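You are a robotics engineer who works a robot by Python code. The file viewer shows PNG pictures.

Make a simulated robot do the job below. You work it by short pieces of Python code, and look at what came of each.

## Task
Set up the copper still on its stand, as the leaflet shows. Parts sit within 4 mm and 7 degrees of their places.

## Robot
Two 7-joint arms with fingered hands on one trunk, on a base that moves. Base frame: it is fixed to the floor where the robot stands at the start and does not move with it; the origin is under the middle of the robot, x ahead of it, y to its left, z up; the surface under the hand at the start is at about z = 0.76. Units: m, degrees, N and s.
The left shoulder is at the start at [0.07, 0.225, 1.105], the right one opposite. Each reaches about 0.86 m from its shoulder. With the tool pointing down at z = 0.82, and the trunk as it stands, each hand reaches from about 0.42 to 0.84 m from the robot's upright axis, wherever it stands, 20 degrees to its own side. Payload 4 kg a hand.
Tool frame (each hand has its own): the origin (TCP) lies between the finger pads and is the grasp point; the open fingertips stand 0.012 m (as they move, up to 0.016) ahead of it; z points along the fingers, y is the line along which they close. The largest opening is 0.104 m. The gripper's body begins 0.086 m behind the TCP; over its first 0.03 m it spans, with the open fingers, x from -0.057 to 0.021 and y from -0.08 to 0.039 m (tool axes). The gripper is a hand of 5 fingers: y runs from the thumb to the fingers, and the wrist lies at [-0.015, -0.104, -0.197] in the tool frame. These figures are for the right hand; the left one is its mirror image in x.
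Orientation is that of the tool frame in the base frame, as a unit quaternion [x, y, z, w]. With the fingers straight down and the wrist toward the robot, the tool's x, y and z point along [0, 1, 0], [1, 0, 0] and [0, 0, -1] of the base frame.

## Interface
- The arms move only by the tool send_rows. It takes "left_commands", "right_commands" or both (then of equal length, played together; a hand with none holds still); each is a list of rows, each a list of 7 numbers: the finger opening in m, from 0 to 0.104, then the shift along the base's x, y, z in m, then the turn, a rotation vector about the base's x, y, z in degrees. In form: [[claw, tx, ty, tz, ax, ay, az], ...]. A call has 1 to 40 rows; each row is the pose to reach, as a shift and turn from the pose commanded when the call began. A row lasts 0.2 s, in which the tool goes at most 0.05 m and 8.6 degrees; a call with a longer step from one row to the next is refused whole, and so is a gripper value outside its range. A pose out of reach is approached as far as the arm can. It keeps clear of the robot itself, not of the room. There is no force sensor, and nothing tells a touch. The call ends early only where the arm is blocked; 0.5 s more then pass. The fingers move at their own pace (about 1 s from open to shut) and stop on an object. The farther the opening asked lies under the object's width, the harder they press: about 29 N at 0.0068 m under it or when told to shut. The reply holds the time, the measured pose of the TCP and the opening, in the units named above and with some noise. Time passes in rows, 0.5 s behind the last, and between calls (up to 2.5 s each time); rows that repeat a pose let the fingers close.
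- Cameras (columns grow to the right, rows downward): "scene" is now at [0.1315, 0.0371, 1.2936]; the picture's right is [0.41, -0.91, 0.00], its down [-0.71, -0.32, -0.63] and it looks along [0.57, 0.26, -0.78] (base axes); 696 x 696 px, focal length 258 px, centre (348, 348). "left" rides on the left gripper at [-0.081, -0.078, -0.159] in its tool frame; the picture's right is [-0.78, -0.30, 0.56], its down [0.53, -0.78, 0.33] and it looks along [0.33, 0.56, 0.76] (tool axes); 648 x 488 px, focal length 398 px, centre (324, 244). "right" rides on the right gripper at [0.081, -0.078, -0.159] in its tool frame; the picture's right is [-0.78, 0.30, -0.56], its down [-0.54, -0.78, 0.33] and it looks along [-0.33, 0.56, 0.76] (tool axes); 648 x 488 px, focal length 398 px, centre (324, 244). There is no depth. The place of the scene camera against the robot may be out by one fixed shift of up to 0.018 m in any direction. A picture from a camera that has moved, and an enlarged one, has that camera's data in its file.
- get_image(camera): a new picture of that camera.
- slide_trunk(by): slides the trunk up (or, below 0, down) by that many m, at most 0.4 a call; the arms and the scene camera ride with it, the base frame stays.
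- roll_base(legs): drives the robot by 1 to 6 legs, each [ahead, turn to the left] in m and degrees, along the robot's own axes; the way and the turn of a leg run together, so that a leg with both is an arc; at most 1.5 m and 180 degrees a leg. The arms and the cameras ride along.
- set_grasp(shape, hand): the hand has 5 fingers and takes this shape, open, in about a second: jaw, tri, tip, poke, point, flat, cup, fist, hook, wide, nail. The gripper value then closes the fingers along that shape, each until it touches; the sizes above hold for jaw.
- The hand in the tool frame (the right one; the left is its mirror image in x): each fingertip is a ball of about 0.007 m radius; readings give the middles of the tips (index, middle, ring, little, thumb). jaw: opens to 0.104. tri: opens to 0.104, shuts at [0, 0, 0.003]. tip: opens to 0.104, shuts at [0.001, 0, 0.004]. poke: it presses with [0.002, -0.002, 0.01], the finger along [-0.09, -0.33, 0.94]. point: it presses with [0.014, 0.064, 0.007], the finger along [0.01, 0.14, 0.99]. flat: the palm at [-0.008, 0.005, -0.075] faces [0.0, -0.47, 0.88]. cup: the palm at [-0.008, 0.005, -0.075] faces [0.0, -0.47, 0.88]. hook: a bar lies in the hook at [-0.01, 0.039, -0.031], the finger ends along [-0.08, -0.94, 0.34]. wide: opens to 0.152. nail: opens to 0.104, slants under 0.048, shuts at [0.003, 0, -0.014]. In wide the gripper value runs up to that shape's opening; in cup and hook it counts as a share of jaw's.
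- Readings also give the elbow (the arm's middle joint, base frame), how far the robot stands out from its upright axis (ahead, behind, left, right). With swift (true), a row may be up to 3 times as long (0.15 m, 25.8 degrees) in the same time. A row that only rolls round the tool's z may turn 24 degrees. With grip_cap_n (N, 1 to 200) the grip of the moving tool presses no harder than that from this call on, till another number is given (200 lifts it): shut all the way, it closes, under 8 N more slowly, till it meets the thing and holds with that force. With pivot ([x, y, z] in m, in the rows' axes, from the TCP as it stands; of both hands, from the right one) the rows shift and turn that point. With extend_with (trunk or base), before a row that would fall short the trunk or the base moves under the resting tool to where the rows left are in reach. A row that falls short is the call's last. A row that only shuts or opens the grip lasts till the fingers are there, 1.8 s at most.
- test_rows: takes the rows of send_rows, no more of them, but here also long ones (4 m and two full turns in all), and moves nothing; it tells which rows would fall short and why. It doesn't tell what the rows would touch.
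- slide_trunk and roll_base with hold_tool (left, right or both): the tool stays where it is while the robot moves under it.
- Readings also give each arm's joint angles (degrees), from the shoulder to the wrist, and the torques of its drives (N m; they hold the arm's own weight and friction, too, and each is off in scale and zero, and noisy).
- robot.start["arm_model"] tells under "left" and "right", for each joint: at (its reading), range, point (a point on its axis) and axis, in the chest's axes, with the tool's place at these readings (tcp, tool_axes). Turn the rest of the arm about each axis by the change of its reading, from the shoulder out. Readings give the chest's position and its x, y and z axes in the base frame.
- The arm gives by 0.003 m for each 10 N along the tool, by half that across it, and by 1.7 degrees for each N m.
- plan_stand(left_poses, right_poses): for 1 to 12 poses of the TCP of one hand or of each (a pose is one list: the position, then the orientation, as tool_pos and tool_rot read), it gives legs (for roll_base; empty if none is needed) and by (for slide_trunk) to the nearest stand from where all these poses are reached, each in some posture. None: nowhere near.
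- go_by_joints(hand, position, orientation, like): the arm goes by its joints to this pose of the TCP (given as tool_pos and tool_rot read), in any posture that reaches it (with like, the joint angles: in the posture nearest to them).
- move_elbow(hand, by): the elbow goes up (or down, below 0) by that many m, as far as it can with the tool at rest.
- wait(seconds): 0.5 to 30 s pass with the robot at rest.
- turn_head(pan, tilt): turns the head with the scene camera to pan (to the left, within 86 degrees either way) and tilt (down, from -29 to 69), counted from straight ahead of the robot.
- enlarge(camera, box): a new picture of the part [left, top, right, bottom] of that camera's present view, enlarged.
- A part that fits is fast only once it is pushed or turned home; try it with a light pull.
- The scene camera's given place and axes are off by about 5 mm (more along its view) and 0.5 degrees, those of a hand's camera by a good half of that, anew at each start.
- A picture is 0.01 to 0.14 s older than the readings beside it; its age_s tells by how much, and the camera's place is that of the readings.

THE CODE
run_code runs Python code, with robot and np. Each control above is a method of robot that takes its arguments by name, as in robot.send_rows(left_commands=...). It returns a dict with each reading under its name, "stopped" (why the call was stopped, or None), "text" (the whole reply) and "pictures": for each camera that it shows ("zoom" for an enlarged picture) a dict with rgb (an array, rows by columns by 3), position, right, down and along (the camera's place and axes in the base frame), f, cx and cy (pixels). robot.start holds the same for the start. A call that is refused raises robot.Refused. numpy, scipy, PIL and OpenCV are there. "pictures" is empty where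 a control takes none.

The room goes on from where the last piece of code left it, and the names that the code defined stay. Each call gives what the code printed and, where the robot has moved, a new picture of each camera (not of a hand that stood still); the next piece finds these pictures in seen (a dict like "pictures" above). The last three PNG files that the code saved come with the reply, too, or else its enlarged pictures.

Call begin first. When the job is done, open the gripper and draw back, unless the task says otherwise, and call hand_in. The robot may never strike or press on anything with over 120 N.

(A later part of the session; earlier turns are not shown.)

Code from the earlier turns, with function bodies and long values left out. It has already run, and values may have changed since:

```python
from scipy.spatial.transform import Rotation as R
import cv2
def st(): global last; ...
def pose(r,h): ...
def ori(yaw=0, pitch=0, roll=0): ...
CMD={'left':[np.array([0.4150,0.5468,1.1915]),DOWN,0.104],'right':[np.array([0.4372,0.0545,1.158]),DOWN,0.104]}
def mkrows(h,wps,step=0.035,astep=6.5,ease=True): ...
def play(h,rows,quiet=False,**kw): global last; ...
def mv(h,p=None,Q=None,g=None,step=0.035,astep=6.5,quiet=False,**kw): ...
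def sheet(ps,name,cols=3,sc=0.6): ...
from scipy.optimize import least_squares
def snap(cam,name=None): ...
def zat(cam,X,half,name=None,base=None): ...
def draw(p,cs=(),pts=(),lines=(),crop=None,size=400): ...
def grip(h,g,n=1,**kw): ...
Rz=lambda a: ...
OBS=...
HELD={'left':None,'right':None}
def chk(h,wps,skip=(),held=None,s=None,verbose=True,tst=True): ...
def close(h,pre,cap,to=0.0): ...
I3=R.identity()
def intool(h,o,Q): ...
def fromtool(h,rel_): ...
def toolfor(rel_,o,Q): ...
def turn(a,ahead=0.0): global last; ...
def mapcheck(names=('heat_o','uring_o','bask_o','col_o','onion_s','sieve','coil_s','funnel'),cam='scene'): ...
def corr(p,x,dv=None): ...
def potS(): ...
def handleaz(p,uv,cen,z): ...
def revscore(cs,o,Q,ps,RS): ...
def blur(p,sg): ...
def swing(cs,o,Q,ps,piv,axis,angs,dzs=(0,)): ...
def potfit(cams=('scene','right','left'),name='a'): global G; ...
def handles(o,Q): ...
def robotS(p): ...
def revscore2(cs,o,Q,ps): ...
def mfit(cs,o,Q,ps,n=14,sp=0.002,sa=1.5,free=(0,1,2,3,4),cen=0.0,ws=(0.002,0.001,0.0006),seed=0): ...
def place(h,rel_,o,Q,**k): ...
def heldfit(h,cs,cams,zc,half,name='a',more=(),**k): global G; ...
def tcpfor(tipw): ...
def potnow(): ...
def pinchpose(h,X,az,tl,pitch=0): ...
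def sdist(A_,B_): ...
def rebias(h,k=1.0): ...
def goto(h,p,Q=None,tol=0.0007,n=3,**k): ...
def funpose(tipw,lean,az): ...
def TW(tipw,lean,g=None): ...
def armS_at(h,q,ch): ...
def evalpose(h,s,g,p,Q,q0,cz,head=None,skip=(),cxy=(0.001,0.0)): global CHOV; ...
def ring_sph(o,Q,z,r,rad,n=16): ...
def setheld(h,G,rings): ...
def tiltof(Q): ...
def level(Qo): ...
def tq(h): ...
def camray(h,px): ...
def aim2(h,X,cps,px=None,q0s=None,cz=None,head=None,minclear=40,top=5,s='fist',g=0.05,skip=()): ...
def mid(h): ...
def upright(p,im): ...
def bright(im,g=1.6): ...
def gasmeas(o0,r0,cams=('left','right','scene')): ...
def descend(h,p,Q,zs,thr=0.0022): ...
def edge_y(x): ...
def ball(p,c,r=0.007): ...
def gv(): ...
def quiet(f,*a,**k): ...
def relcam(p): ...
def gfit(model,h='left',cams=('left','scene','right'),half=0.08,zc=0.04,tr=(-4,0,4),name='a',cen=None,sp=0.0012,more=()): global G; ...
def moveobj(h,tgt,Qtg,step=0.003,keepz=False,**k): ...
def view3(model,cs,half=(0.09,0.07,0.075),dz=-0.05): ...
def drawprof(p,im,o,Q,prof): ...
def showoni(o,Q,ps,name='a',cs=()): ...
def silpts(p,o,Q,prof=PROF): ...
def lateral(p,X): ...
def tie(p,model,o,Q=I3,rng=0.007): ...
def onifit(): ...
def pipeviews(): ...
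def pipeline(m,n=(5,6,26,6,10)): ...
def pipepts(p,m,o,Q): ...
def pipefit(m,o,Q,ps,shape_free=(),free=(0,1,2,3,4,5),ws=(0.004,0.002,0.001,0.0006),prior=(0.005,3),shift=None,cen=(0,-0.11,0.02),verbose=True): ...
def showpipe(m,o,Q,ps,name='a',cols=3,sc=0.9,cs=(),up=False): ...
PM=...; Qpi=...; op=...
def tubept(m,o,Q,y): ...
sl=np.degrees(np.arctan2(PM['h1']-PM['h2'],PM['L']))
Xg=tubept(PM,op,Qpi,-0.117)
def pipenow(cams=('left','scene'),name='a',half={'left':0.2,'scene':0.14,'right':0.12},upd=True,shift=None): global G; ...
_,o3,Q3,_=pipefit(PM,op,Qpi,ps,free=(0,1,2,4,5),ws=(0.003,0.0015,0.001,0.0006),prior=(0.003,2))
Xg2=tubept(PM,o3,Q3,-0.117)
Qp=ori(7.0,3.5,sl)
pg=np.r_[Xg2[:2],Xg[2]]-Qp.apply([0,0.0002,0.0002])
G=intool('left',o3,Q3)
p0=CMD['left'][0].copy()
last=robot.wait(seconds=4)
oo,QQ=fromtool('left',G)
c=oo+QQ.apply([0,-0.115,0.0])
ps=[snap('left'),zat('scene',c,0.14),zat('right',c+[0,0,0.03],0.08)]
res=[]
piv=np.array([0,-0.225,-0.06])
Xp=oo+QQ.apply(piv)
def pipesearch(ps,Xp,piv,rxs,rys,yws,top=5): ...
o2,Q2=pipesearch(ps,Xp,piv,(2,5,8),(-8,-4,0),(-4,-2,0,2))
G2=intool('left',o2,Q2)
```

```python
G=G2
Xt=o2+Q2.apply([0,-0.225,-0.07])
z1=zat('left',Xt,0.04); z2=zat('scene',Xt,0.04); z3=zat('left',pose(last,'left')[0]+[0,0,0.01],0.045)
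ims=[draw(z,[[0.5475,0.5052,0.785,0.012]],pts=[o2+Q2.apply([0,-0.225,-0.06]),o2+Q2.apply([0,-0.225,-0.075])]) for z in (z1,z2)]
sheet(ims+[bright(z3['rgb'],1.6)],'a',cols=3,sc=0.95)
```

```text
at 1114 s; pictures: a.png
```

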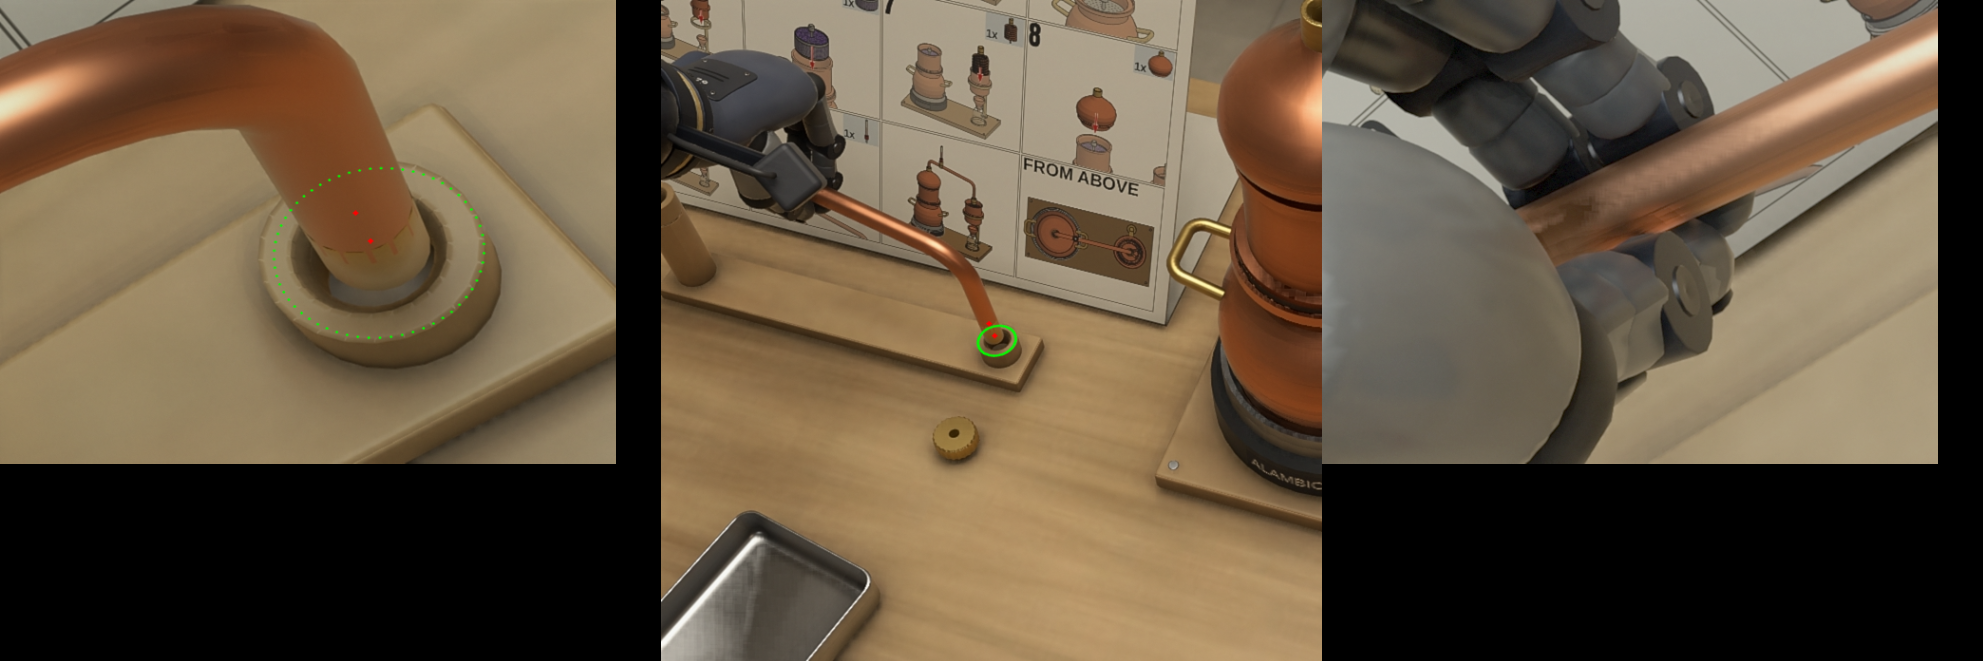

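```python
tgt=np.array([0.5188,0.7286,0.845+0.027])
pt,Qt=toolfor(G,tgt,Qpi); print(pt-CMD['left'][0],(Qt*CMD['left'][1].inv()).as_rotvec(degrees=True))
chk('left',[(pt,Qt,None)],skip=['pipe'])
mv('left',pt,Qt,step=0.002,astep=1.5); st(); print(last['left_fingertips'])
def pipenow(cams=('left','scene'),name='a',half={'left':0.2,'scene':0.15,'right':0.09},upd=True,roff=(0.0038,0,0.0004),search=False):
    global G
    oo,QQ=fromtool('left',G); c=oo+QQ.apply([0,-0.115,0.0])
    ps=[snap('left') if k=='left' else zat(k,c,half[k]) for k in cams]
    for i,p in enumerate(ps):
        if p['cam']=='right': ps[i]=dict(p); ps[i]['position']=p['position']-np.array(roff)
    gp=tubept(PM,np.zeros(3),I3,-0.117); Xp=oo+QQ.apply(gp); res=[]
    for d in [(0,0,0)]+([(a,b,c_) for a in (-2,0,2) for b in (-3,0,3) for c_ in (-2,0,2)] if search else []):
        Qs=R.from_rotvec(np.radians(d))*QQ
        try: res.append(pipefit(PM,Xp-Qs.apply(gp),Qs,ps,ws=(0.003,0.0015,0.001,0.0006),prior=(0.003,3),verbose=False,cen=gp))
        except Exception as e: pass
    res.sort(key=lambda r:-r[3]); _,o2,Q2,n=res[0]
    G2=intool('left',o2,Q2); print('inl',[r[3] for r in res[:4]],'origin',o2,'euler',Q2.as_euler('xyz',degrees=True).round(2),'grasp pt in tool',G2[0]+G2[1].apply(gp),'change',(Q2*QQ.inv()).as_rotvec(degrees=True).round(2))
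    if upd: G=G2
    showpipe(PM,o2,Q2,ps,name,cols=len(ps),sc=1.1 if len(ps)<3 else 0.9,up=True); return o2,Q2,ps
o2,Q2,ps=pipenow(('left','scene','right'),search=True)
```

```text
[-0.0036  0.0007  0.0044] [-2.0865  5.7539  7.8473]
[0.53  0.612 0.885] hand [(74, 'leaflet'), (93, 'prack'), (111, 'table')] arm [(234, 'prack')] held [] ik 0.0 [ 48  49 -63  48  66 -33   4]
every row is in reach
left pos [0.5325 0.6122 0.8864] err mm [2.6 0.1 1.3] deg [-0.08 -0.24 -0.2 ] gap 0.002 q [47.3, 49.4, -62.6, 47.9, 66.3, -33.0, 3.8] trunk 1.3593 stop None
[[-0.0078, 0.0078, 0.0029], [0.0101, 0.0029, 0.0022], [0.0246, -0.0042, -0.0649], [0.0366, -0.006, -0.0703], [-0.0011, -0.002, 0.0013]]
inl [142, 134, 134, 134] origin [0.5206 0.7283 0.8678] euler [-0.46  0.67  7.4 ] grasp pt in tool [ 0.0006  0.0036 -0.0096] change [-0.2   0.61  0.01]
at 1116 s; pictures: scene, left, a.png
```

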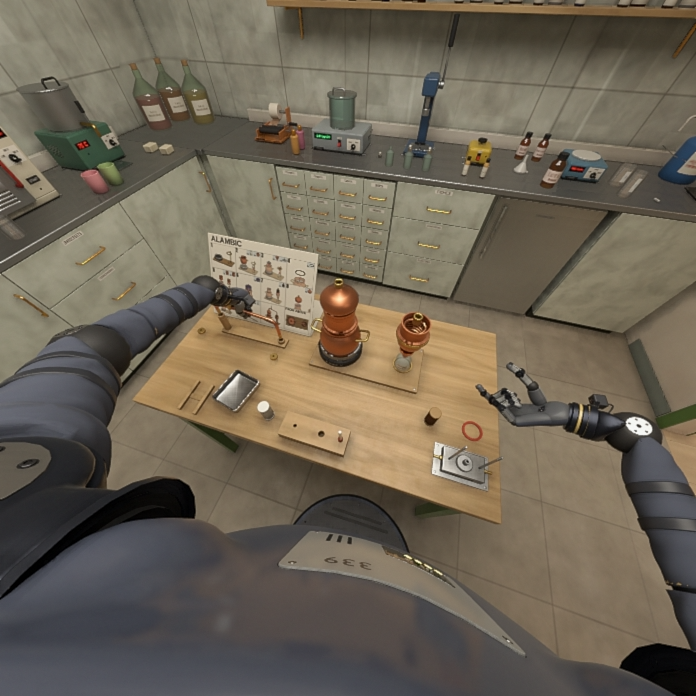

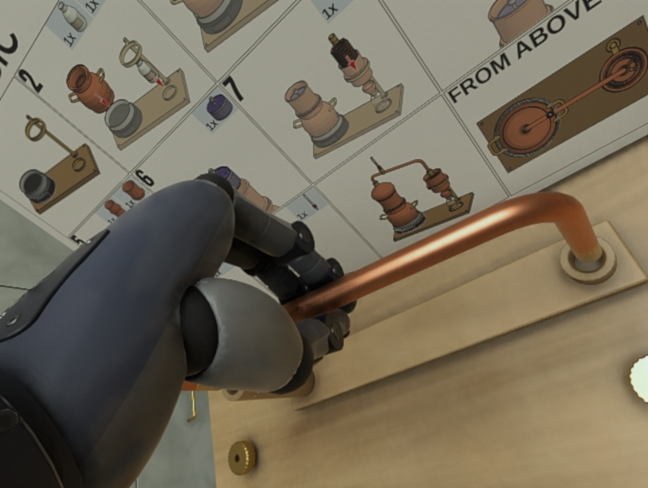

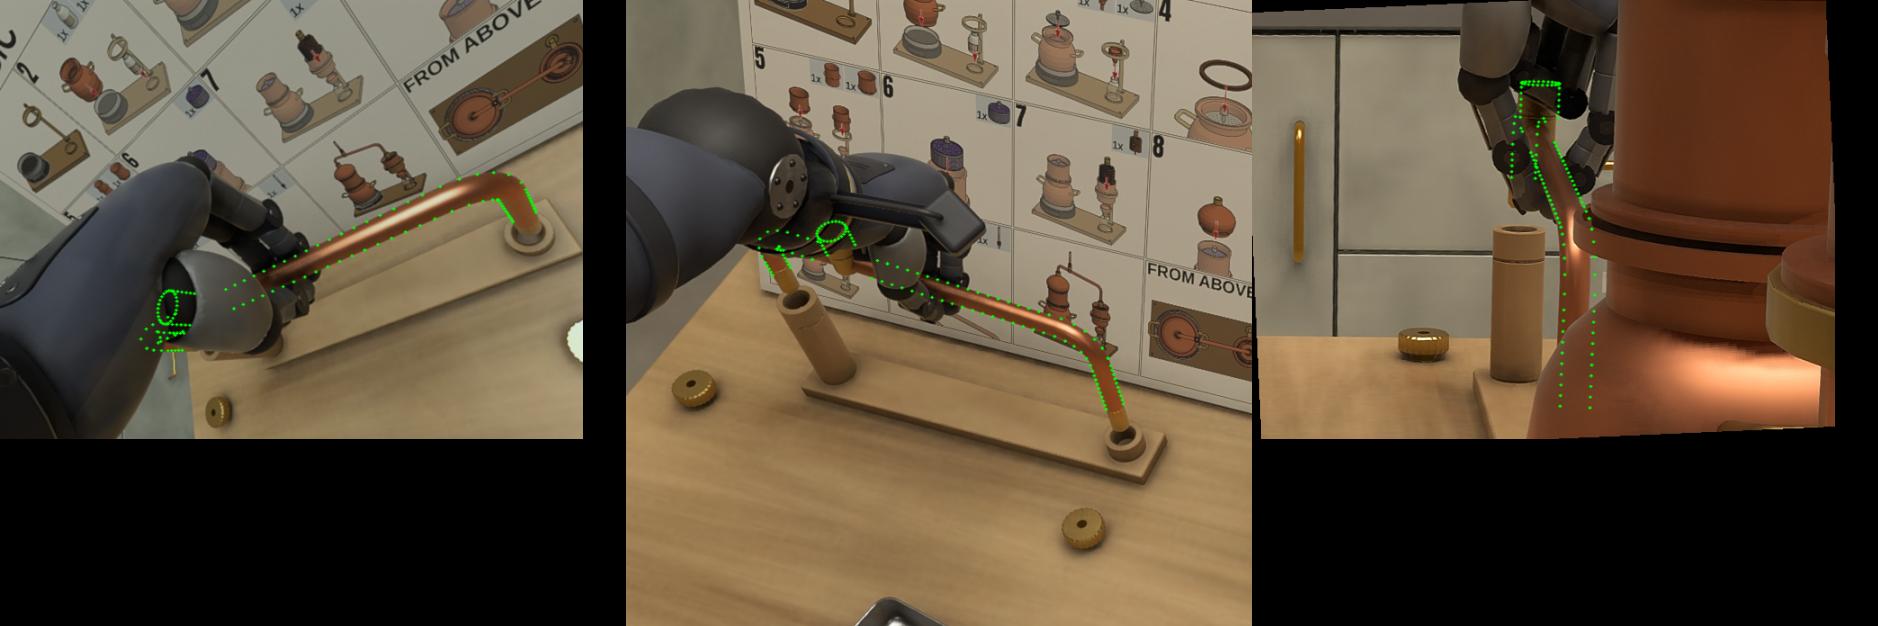

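```python
A=snap('left')
last=robot.wait(seconds=6); print(last['left_fingertips'],last['left_finger_gap'])
B=snap('left')
d=np.abs(A['rgb'].astype(int)-B['rgb'].astype(int)).clip(0,60)*4
o2,Q2,ps=pipenow(('left','scene','right'))
zs=[zat('scene',o2+Q2.apply([0,0,-0.005]),0.03),zat('scene',o2+Q2.apply([0,-0.225,-0.065]),0.03)]
ims=[draw(zs[0],pts=[o2+Q2.apply([0,0,z]) for z in (0.0,-0.016)]),draw(zs[1],pts=[o2+Q2.apply([0,-0.225,z]) for z in (-0.06,-0.076)])]
ims=[cv2.resize(im[200:500,200:500],(696,696),interpolation=cv2.INTER_CUBIC) for im in ims]
sheet([d.astype(np.uint8)]+ims,'b',cols=3,sc=0.9)
```

```text
[[-0.0078, 0.0078, 0.0029], [0.0101, 0.0029, 0.0022], [0.0246, -0.0042, -0.0649], [0.0366, -0.006, -0.0703], [-0.0011, -0.002, 0.0013]] 0.002
inl [126] origin [0.5199 0.7281 0.8725] euler [ 0.04 -1.36  7.15] grasp pt in tool [ 0.0008  0.0018 -0.0143] change [ 0.49 -1.91 -0.17]
at 1122 s; pictures: scene, a.png, b.png
```

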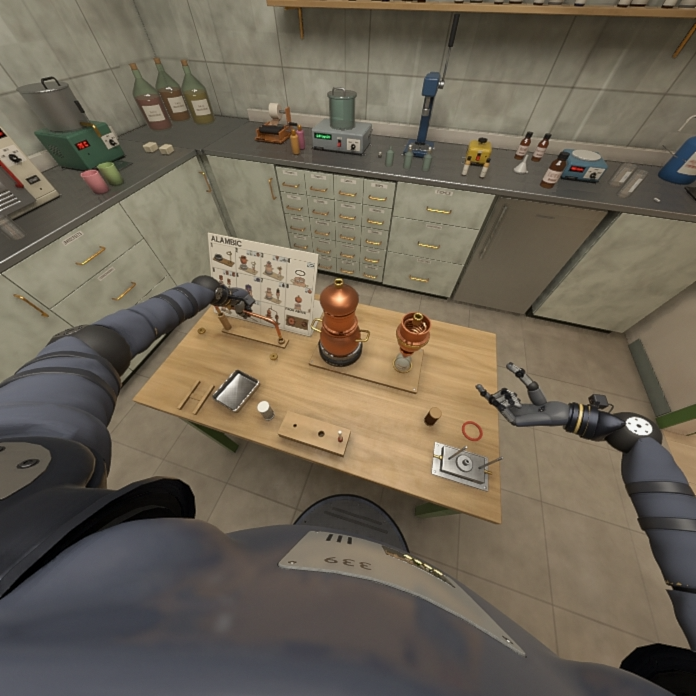

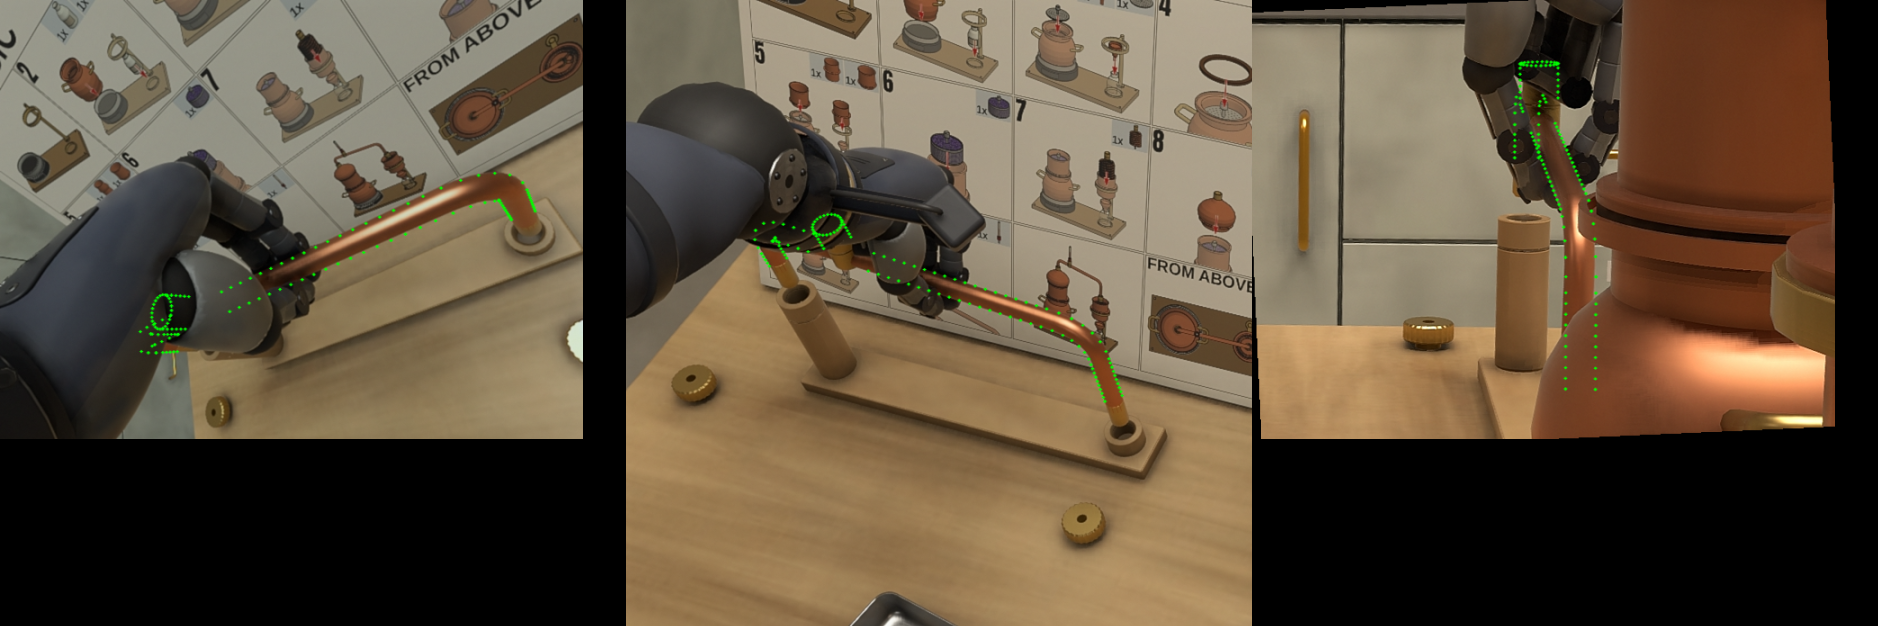

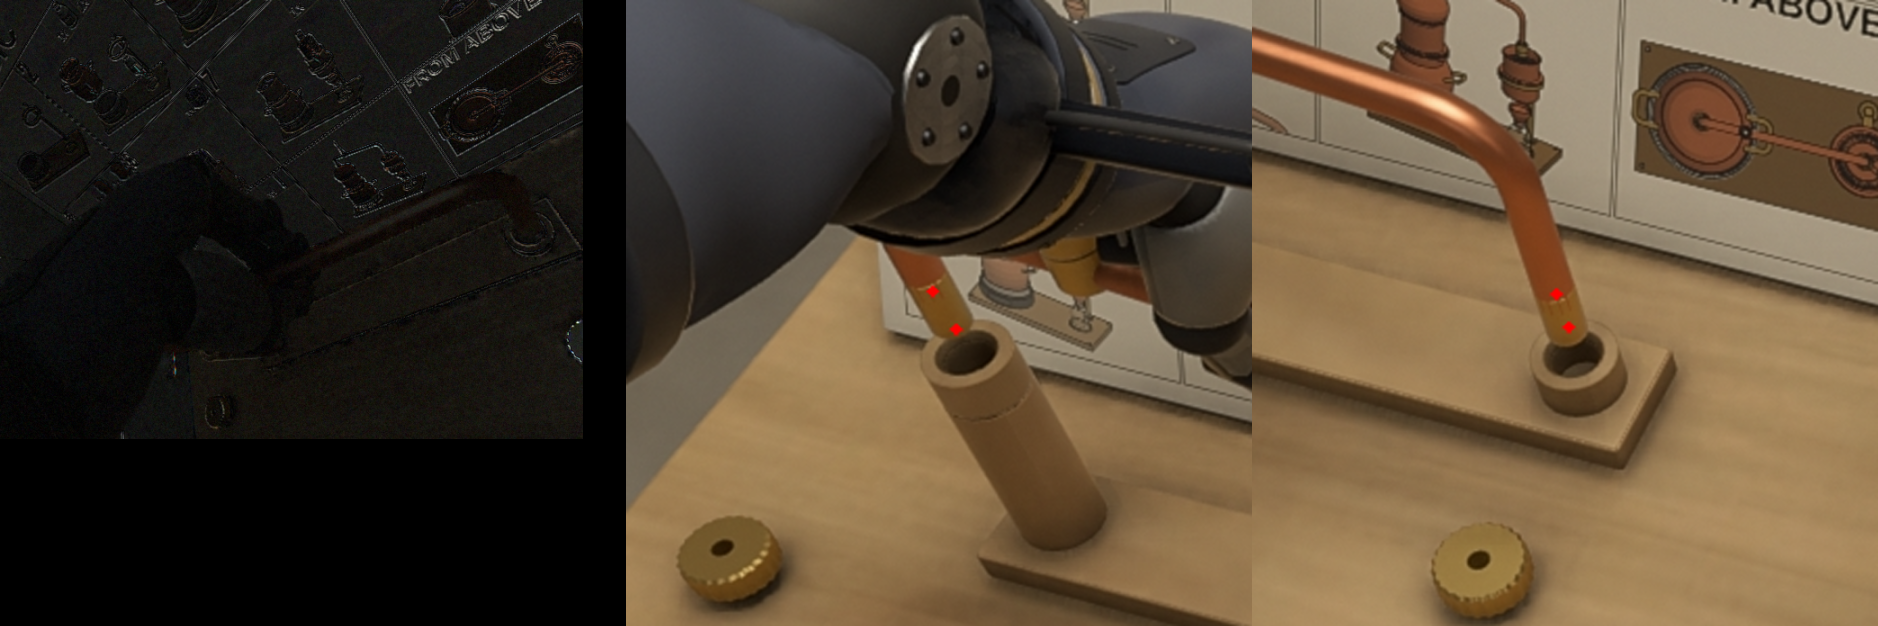

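```python
gp=tubept(PM,np.zeros(3),I3,-0.117)
# blend of the last two fits
Qb=R.from_euler('xyz',[0,-0.4,7.27],degrees=True); G=intool('left',np.array([0.5203,0.7282,0.8712]),Qb)
OBS.pop('pipe')
mm=dict(PM); mm['zl']=-0.013; mm['zr']=-0.076
c_,_t=pipeline(mm); S=np.vstack([c_,[[0,0,-0.010],[0,-0.225,-0.072],[0,-0.06,0.05]]]); HELD['left']=np.c_[G[0]+G[1].apply(S),np.full(len(S),0.006)]
SA=np.array([0.6056,0.290,1.088]); SB=np.array([0.6347,0.0688,1.026]); print(np.linalg.norm((SA-SB)[:2]),np.degrees(np.arctan2(SB[0]-SA[0],SA[1]-SB[1])))
Qf=Rz(7.45)
def W_(o): 
    p,Q=toolfor(G,np.array(o),Qf); return (p,Q,None)
wp=[W_([0.517,0.727,0.92]),W_([0.495,0.66,1.05]),W_([0.495,0.50,1.13]),W_([0.50,0.28,1.13]),W_([0.6056,0.291,1.13])]
chk('left',wp+[W_([0.6056,0.291,1.086])])
```

```text
0.22310591655086154 7.494517559985675
[0.528 0.611 0.934] hand [(83, 'leaflet'), (101, 'prack'), (129, 'table')] arm [(242, 'onion')] held [(23, 'prack'), (48, 'table')] ik 0.0 [ 50  55 -63  58  63 -39  10]
[0.506 0.544 1.064] hand [(111, 'leaflet'), (137, 'prack'), (162, 'onion')] arm [(250, 'onion')] held [(71, 'prack'), (92, 'pot')] ik 0.0 [ 55  67 -60  89  57 -58  28]
[0.506 0.384 1.144] hand [(109, 'onion'), (148, 'col'), (167, 'basket')] arm [(267, 'onion')] held [(20, 'onion'), (43, 'col')] ik 0.0 [ 64  58 -60 110  50 -84  49]
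[0.511 0.164 1.144] hand [(79, 'onion'), (135, 'col'), (145, 'basket')] arm [(266, 'onion')] held [(27, 'onion'), (60, 'col')] ik 0.0 [  71   27  -70  110   42 -104   73]
[0.617 0.175 1.144] hand [(99, 'onion'), (137, 'coil'), (142, 'col')] arm [(229, 'onion')] held [(25, 'coil'), (25, 'onion')] ik 0.0 [ 76  20 -71  84  42 -91  61]
[0.617 0.175 1.1  ] hand [(65, 'onion'), (103, 'col'), (106, 'coil')] arm [(201, 'onion')] held [(-18, 'coil'), (-17, 'onion')] ik 0.0 [ 72  20 -74  84  39 -87  62]
every row is in reach
at 1122 s; pictures: scene
```

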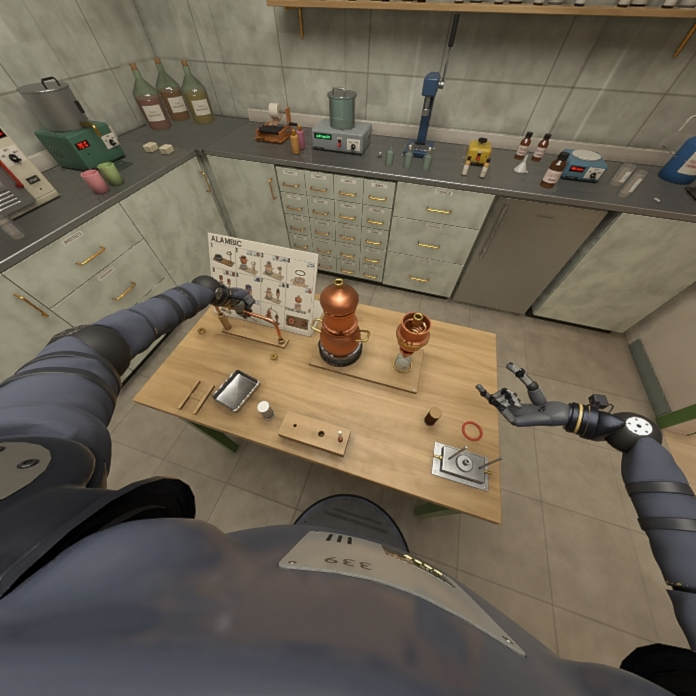

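```python
wp=[W_([0.517,0.727,0.92]),W_([0.49,0.68,1.09]),W_([0.485,0.52,1.135]),W_([0.535,0.335,1.135])]
chk('left',wp+[W_([0.6056,0.291,1.13])])
mv('left',*wp[0],step=0.01,quiet=True)
play('left',mkrows('left',wp[1:],step=0.018)); st()
C_=snap('left'); sheet([B,C_],'b',cols=2,sc=1)
print(last['left_fingertips'])
```

```text
[0.528 0.611 0.934] hand [(83, 'leaflet'), (101, 'prack'), (129, 'table')] arm [(242, 'onion')] held [(23, 'prack'), (48, 'table')] ik 0.0 [ 50  55 -63  58  63 -39  10]
[0.501 0.564 1.104] hand [(112, 'leaflet'), (137, 'prack'), (166, 'onion')] arm [(253, 'onion')] held [(74, 'prack'), (95, 'leaflet')] ik 0.0 [ 59  70 -59  88  62 -62  23]
[0.496 0.404 1.149] hand [(127, 'onion'), (164, 'col'), (186, 'basket')] arm [(287, 'onion')] held [(33, 'onion'), (64, 'col')] ik 0.0 [ 64  62 -59 110  52 -82  47]
[0.546 0.219 1.149] hand [(70, 'onion'), (136, 'col'), (140, 'basket')] arm [(256, 'onion')] held [(29, 'onion'), (64, 'col')] ik 0.0 [ 71  32 -67 104  43 -97  64]
[0.617 0.175 1.144] hand [(81, 'onion'), (137, 'coil'), (138, 'col')] arm [(228, 'onion')] held [(25, 'coil'), (25, 'onion')] ik 0.0 [ 75  19 -70  84  41 -92  60]
every row is in reach
left pos [0.5462 0.2195 1.1493] err mm [-0.3  0.8  0.7] deg [-0.07 -0.01  0.  ] gap 0.0019 q [70.2, 32.1, -66.3, 104.5, 42.2, -97.8, 63.1] trunk 1.3591 stop None
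[[-0.0078, 0.0078, 0.0029], [0.0101, 0.0029, 0.0022], [0.0246, -0.0042, -0.0649], [0.0366, -0.006, -0.0703], [-0.0011, -0.002, 0.0013]]
at 1133 s; pictures: scene, left, b.png
```

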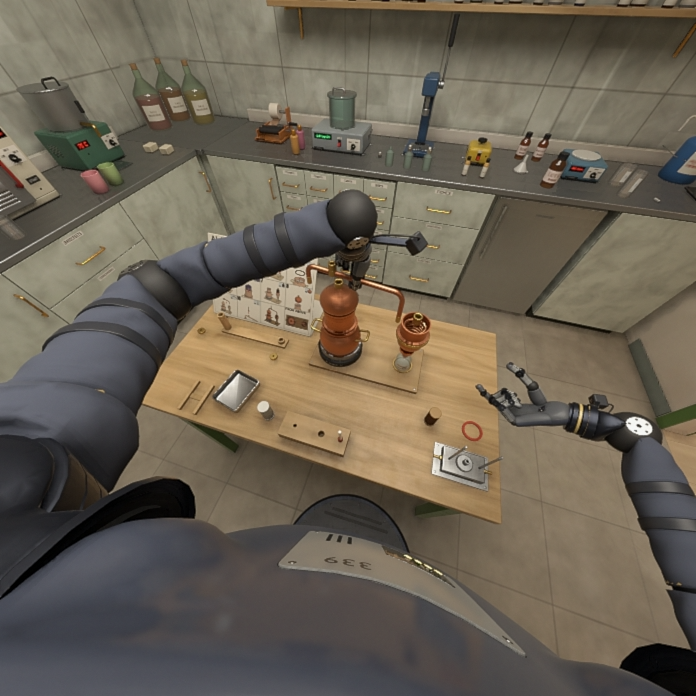

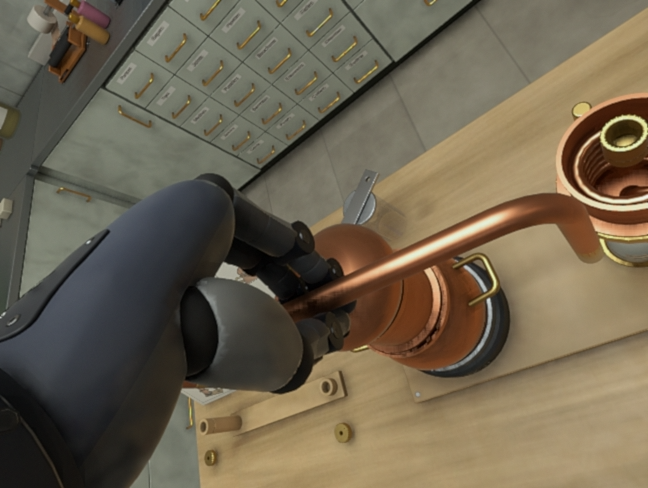

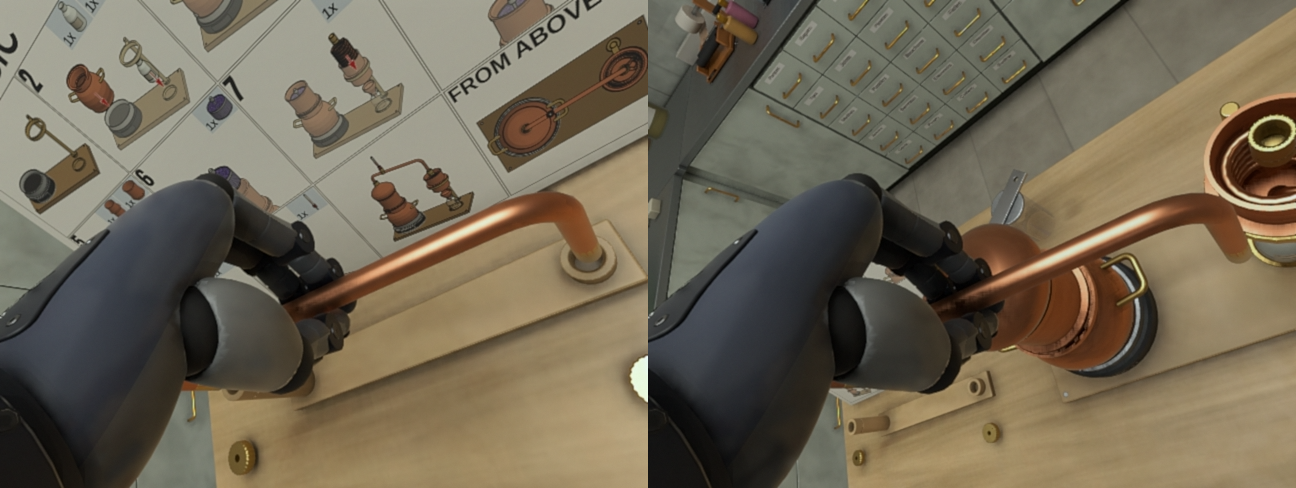

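```python
mv('left',*W_([0.6056,0.291,1.133]),step=0.015,quiet=True)
p_,Q_,_=W_([0.6056,0.291,1.118]); goto('left',p_,Q_,step=0.006); st()
TL=np.array([0,0,-0.013]); TR=np.array([0,-0.225,-0.076])
def tipviews(name='a',hs=0.03,hr=0.035):
    oo,QQ=fromtool('left',G); a=oo+QQ.apply(TL); b=oo+QQ.apply(TR); print('pred tips',a,b)
    ps=[zat('scene',SA+[0,0,0.008],hs),zat('right',SA+[0,0,0.008],hr),zat('scene',SB+[0,0,0.008],hs),zat('right',SB+[0,0,0.008],hr),zat('left',SB+[0,0,0.008],0.035)]
    ims=[]
    for p,S_,t_ in zip(ps,(SA,SA,SB,SB,SB),(a,a,b,b,b)):
        im=draw(p,[[*S_,0.0117],[*t_,0.005]],crop=(S_+[0,0,0.01],0.035),size=600)
        ims.append(upright(p,bright(im,1.2)) if p['cam']=='right' else bright(im,1.2))
    sheet([ims[0],ims[2],ims[4],ims[1],ims[3]],name,cols=3,sc=1); return ps
ps=tipviews()
```

```text
left pos [0.6169 0.1733 1.1319] err mm [-0.2 -1.4  0.3] deg [-0.08 -0.01 -0.16] gap 0.0019 q [72.6, 19.2, -69.1, 84.6, 39.0, -91.3, 59.5] trunk 1.3617 stop None
pred tips [0.6059 0.2897 1.1053] [0.6344 0.0665 1.0426]
at 1139 s; pictures: scene, left, a.png
```

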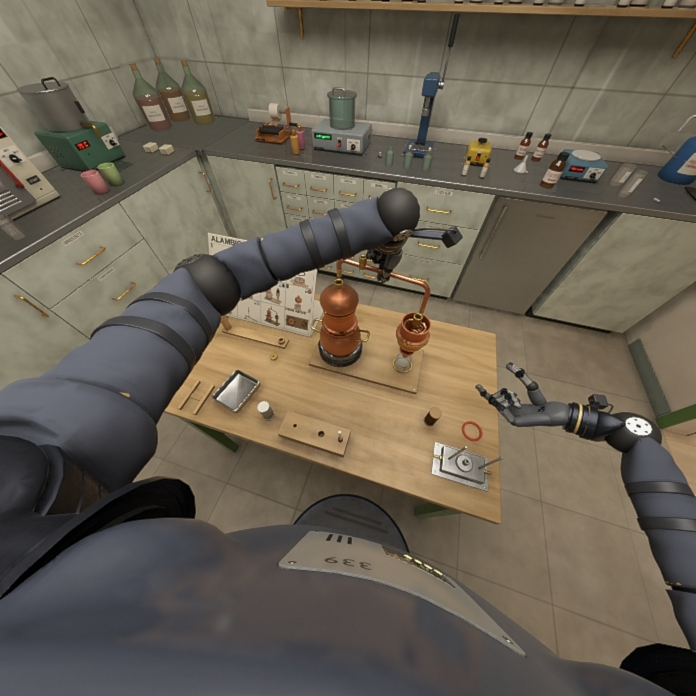

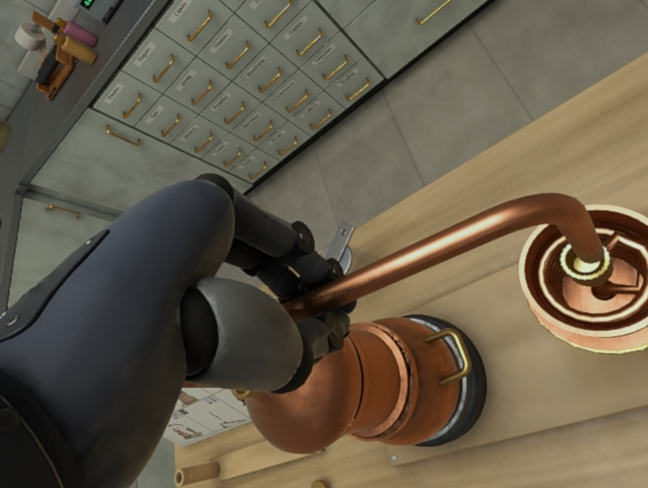

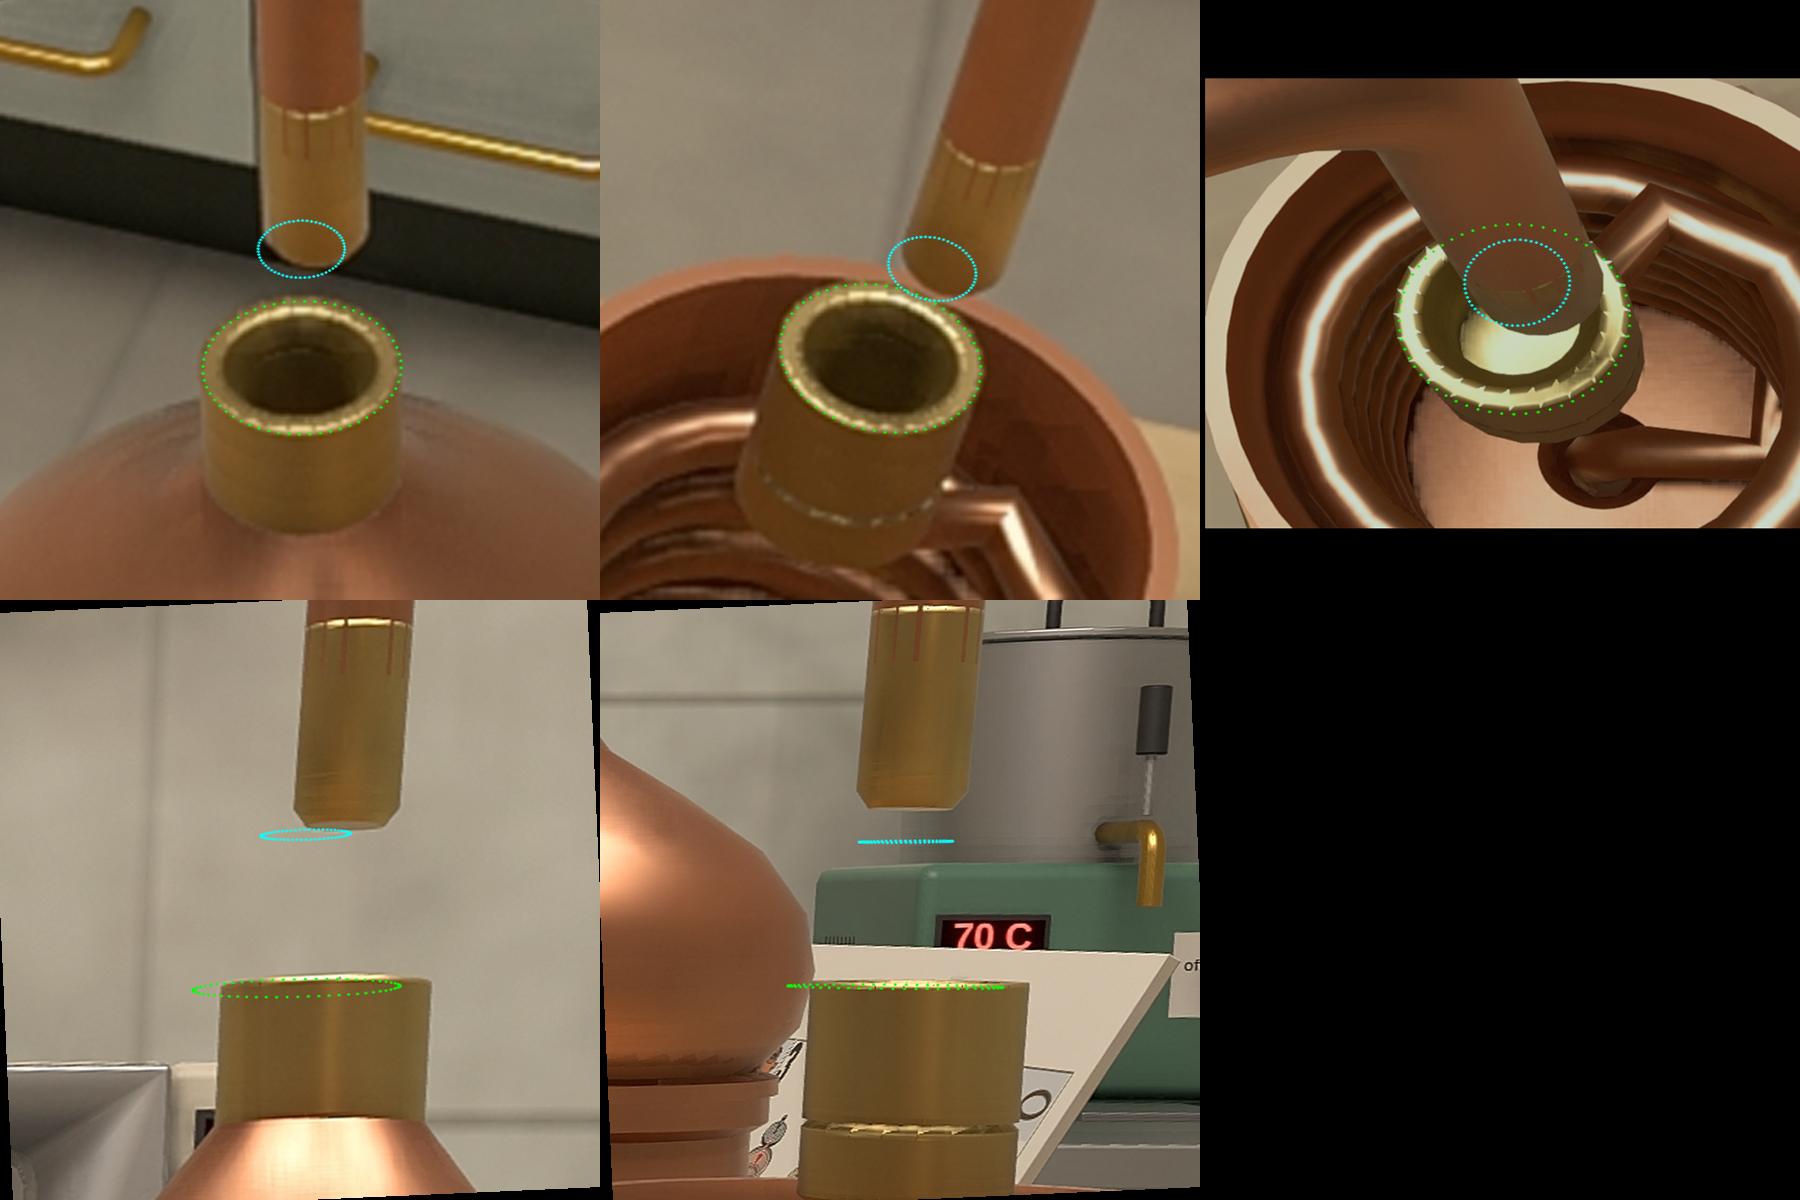

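```python
TL=np.array([0,0,-0.013]); TR=np.array([0,-0.225,-0.0745])
def setpipe(a,b,ry):
    global G
    def f(u):
        Q=Rz(u[3])*R.from_euler('x',u[4],degrees=True)*R.from_euler('y',ry,degrees=True)
        return np.r_[u[:3]+Q.apply(TL)-a,u[:3]+Q.apply(TR)-b]*1000
    s=least_squares(f,np.r_[a,7.4,0]); u=s.x; Q=Rz(u[3])*R.from_euler('x',u[4],degrees=True)*R.from_euler('y',ry,degrees=True)
    print('pose',u.round(4),'res',s.fun.round(1)); G=intool('left',u[:3],Q)
setpipe(np.array([0.6074,0.2883,1.1052]),np.array([0.63305,0.0649,1.0446]),1.8)
Qf=Rz(7.49); OF=np.array([0.6055,0.2912,1.088+0.013])   # origin with the tips level with the mouths
p_,Q_=toolfor(G,OF+[0,0,0.006],Qf); print(p_-CMD['left'][0],(Q_*CMD['left'][1].inv()).as_rotvec(degrees=True))
mv('left',p_+[0,0,0.006],Q_,step=0.003,astep=1,quiet=True)
goto('left',p_,Q_,step=0.003); st()
ps=tipviews()
```

```text
pose [ 0.6078  0.2886  1.1182  7.0413 -0.1973] res [-0.   0.2  0.   0.  -0.2 -0. ]
[-0.0018  0.0014 -0.0113] [ 0.346  -1.7657  0.2911]
left pos [0.6148 0.176  1.1201] err mm [-0.4 -0.1 -0.2] deg [-0.1  -0.1  -0.06] gap 0.0019 q [71.0, 20.3, -69.9, 86.5, 36.3, -90.2, 61.5] trunk 1.3617 stop None
pred tips [0.6052 0.2908 1.0931] [0.6351 0.0677 1.032 ]
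at 1143 s; pictures: scene, left, a.png
```

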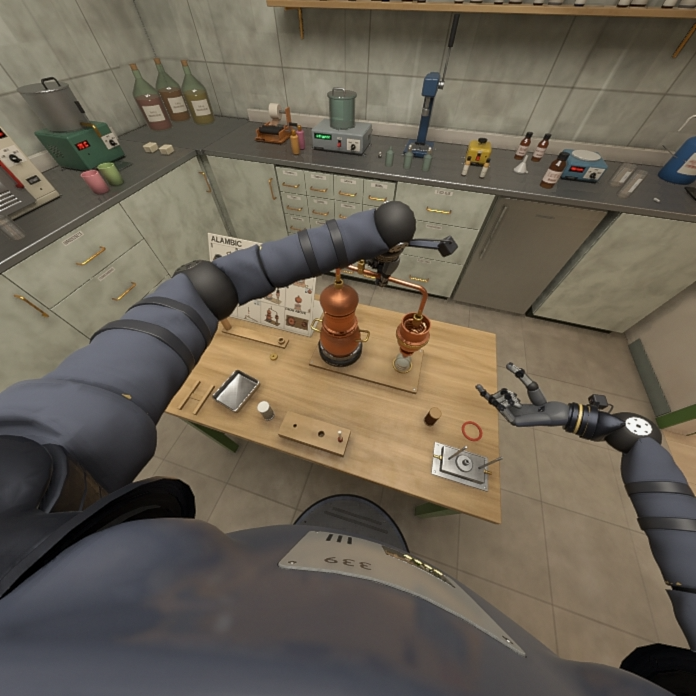

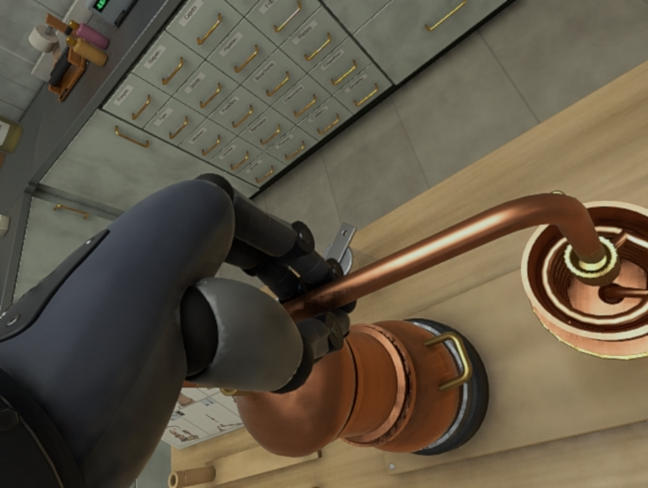

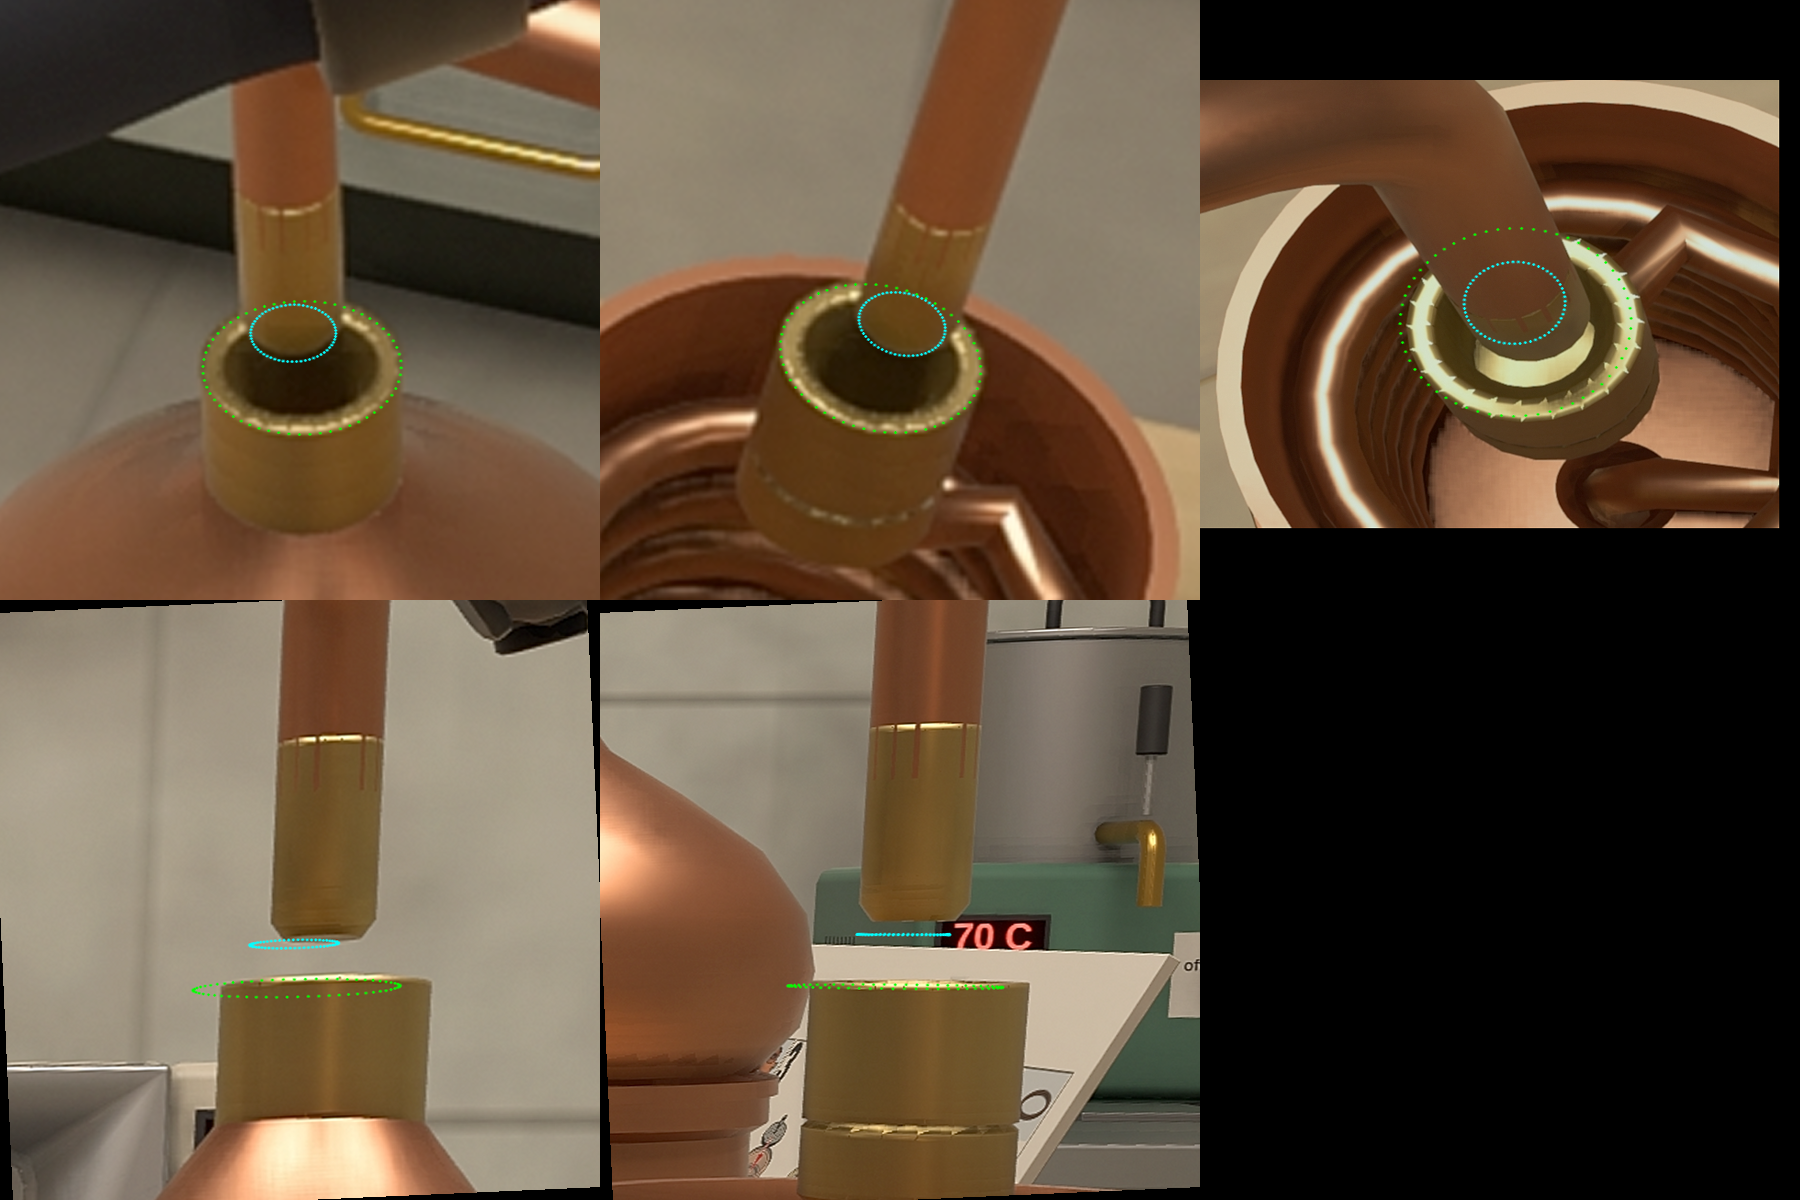

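```python
pb=p_+[0.0005,0.0002,-0.006]
descend('left',pb,Q_,[0.003,0.0,-0.003,-0.006],thr=0.003); st()
ps=tipviews(); print(last['left_fingertips'])
```

```text
dz 0.003 err [-0.7 -0.3 -0.5] tq [17.7 -0.8  8.5  2.  -0.8  0.4  0. ] mid [0.6188 0.1726 1.1142]
dz 0.0 err [ 0.7 -0.2 -2. ] tq [17.8 -0.9  8.6  2.1 -0.8  0.4  0. ] mid [0.6202 0.1727 1.1097]
dz -0.003 err [ 0.6 -0.3 -0.5] tq [17.6 -0.9  8.4  2.  -0.8  0.5  0. ] mid [0.6202 0.1726 1.1082]
dz -0.006 err [ 0.1  0.7 -2.3] tq [17.9  0.4  8.6  2.3 -0.8  0.3  0. ] mid [0.6196 0.1736 1.1034]
pred tips [0.6062 0.2922 1.0797] [0.6355 0.0689 1.0186]
[[-0.0078, 0.0078, 0.0029], [0.0101, 0.0029, 0.0022], [0.0246, -0.0042, -0.0649], [0.0366, -0.006, -0.0703], [-0.0011, -0.002, 0.0013]]
at 1145 s; pictures: scene, left, a.png
```

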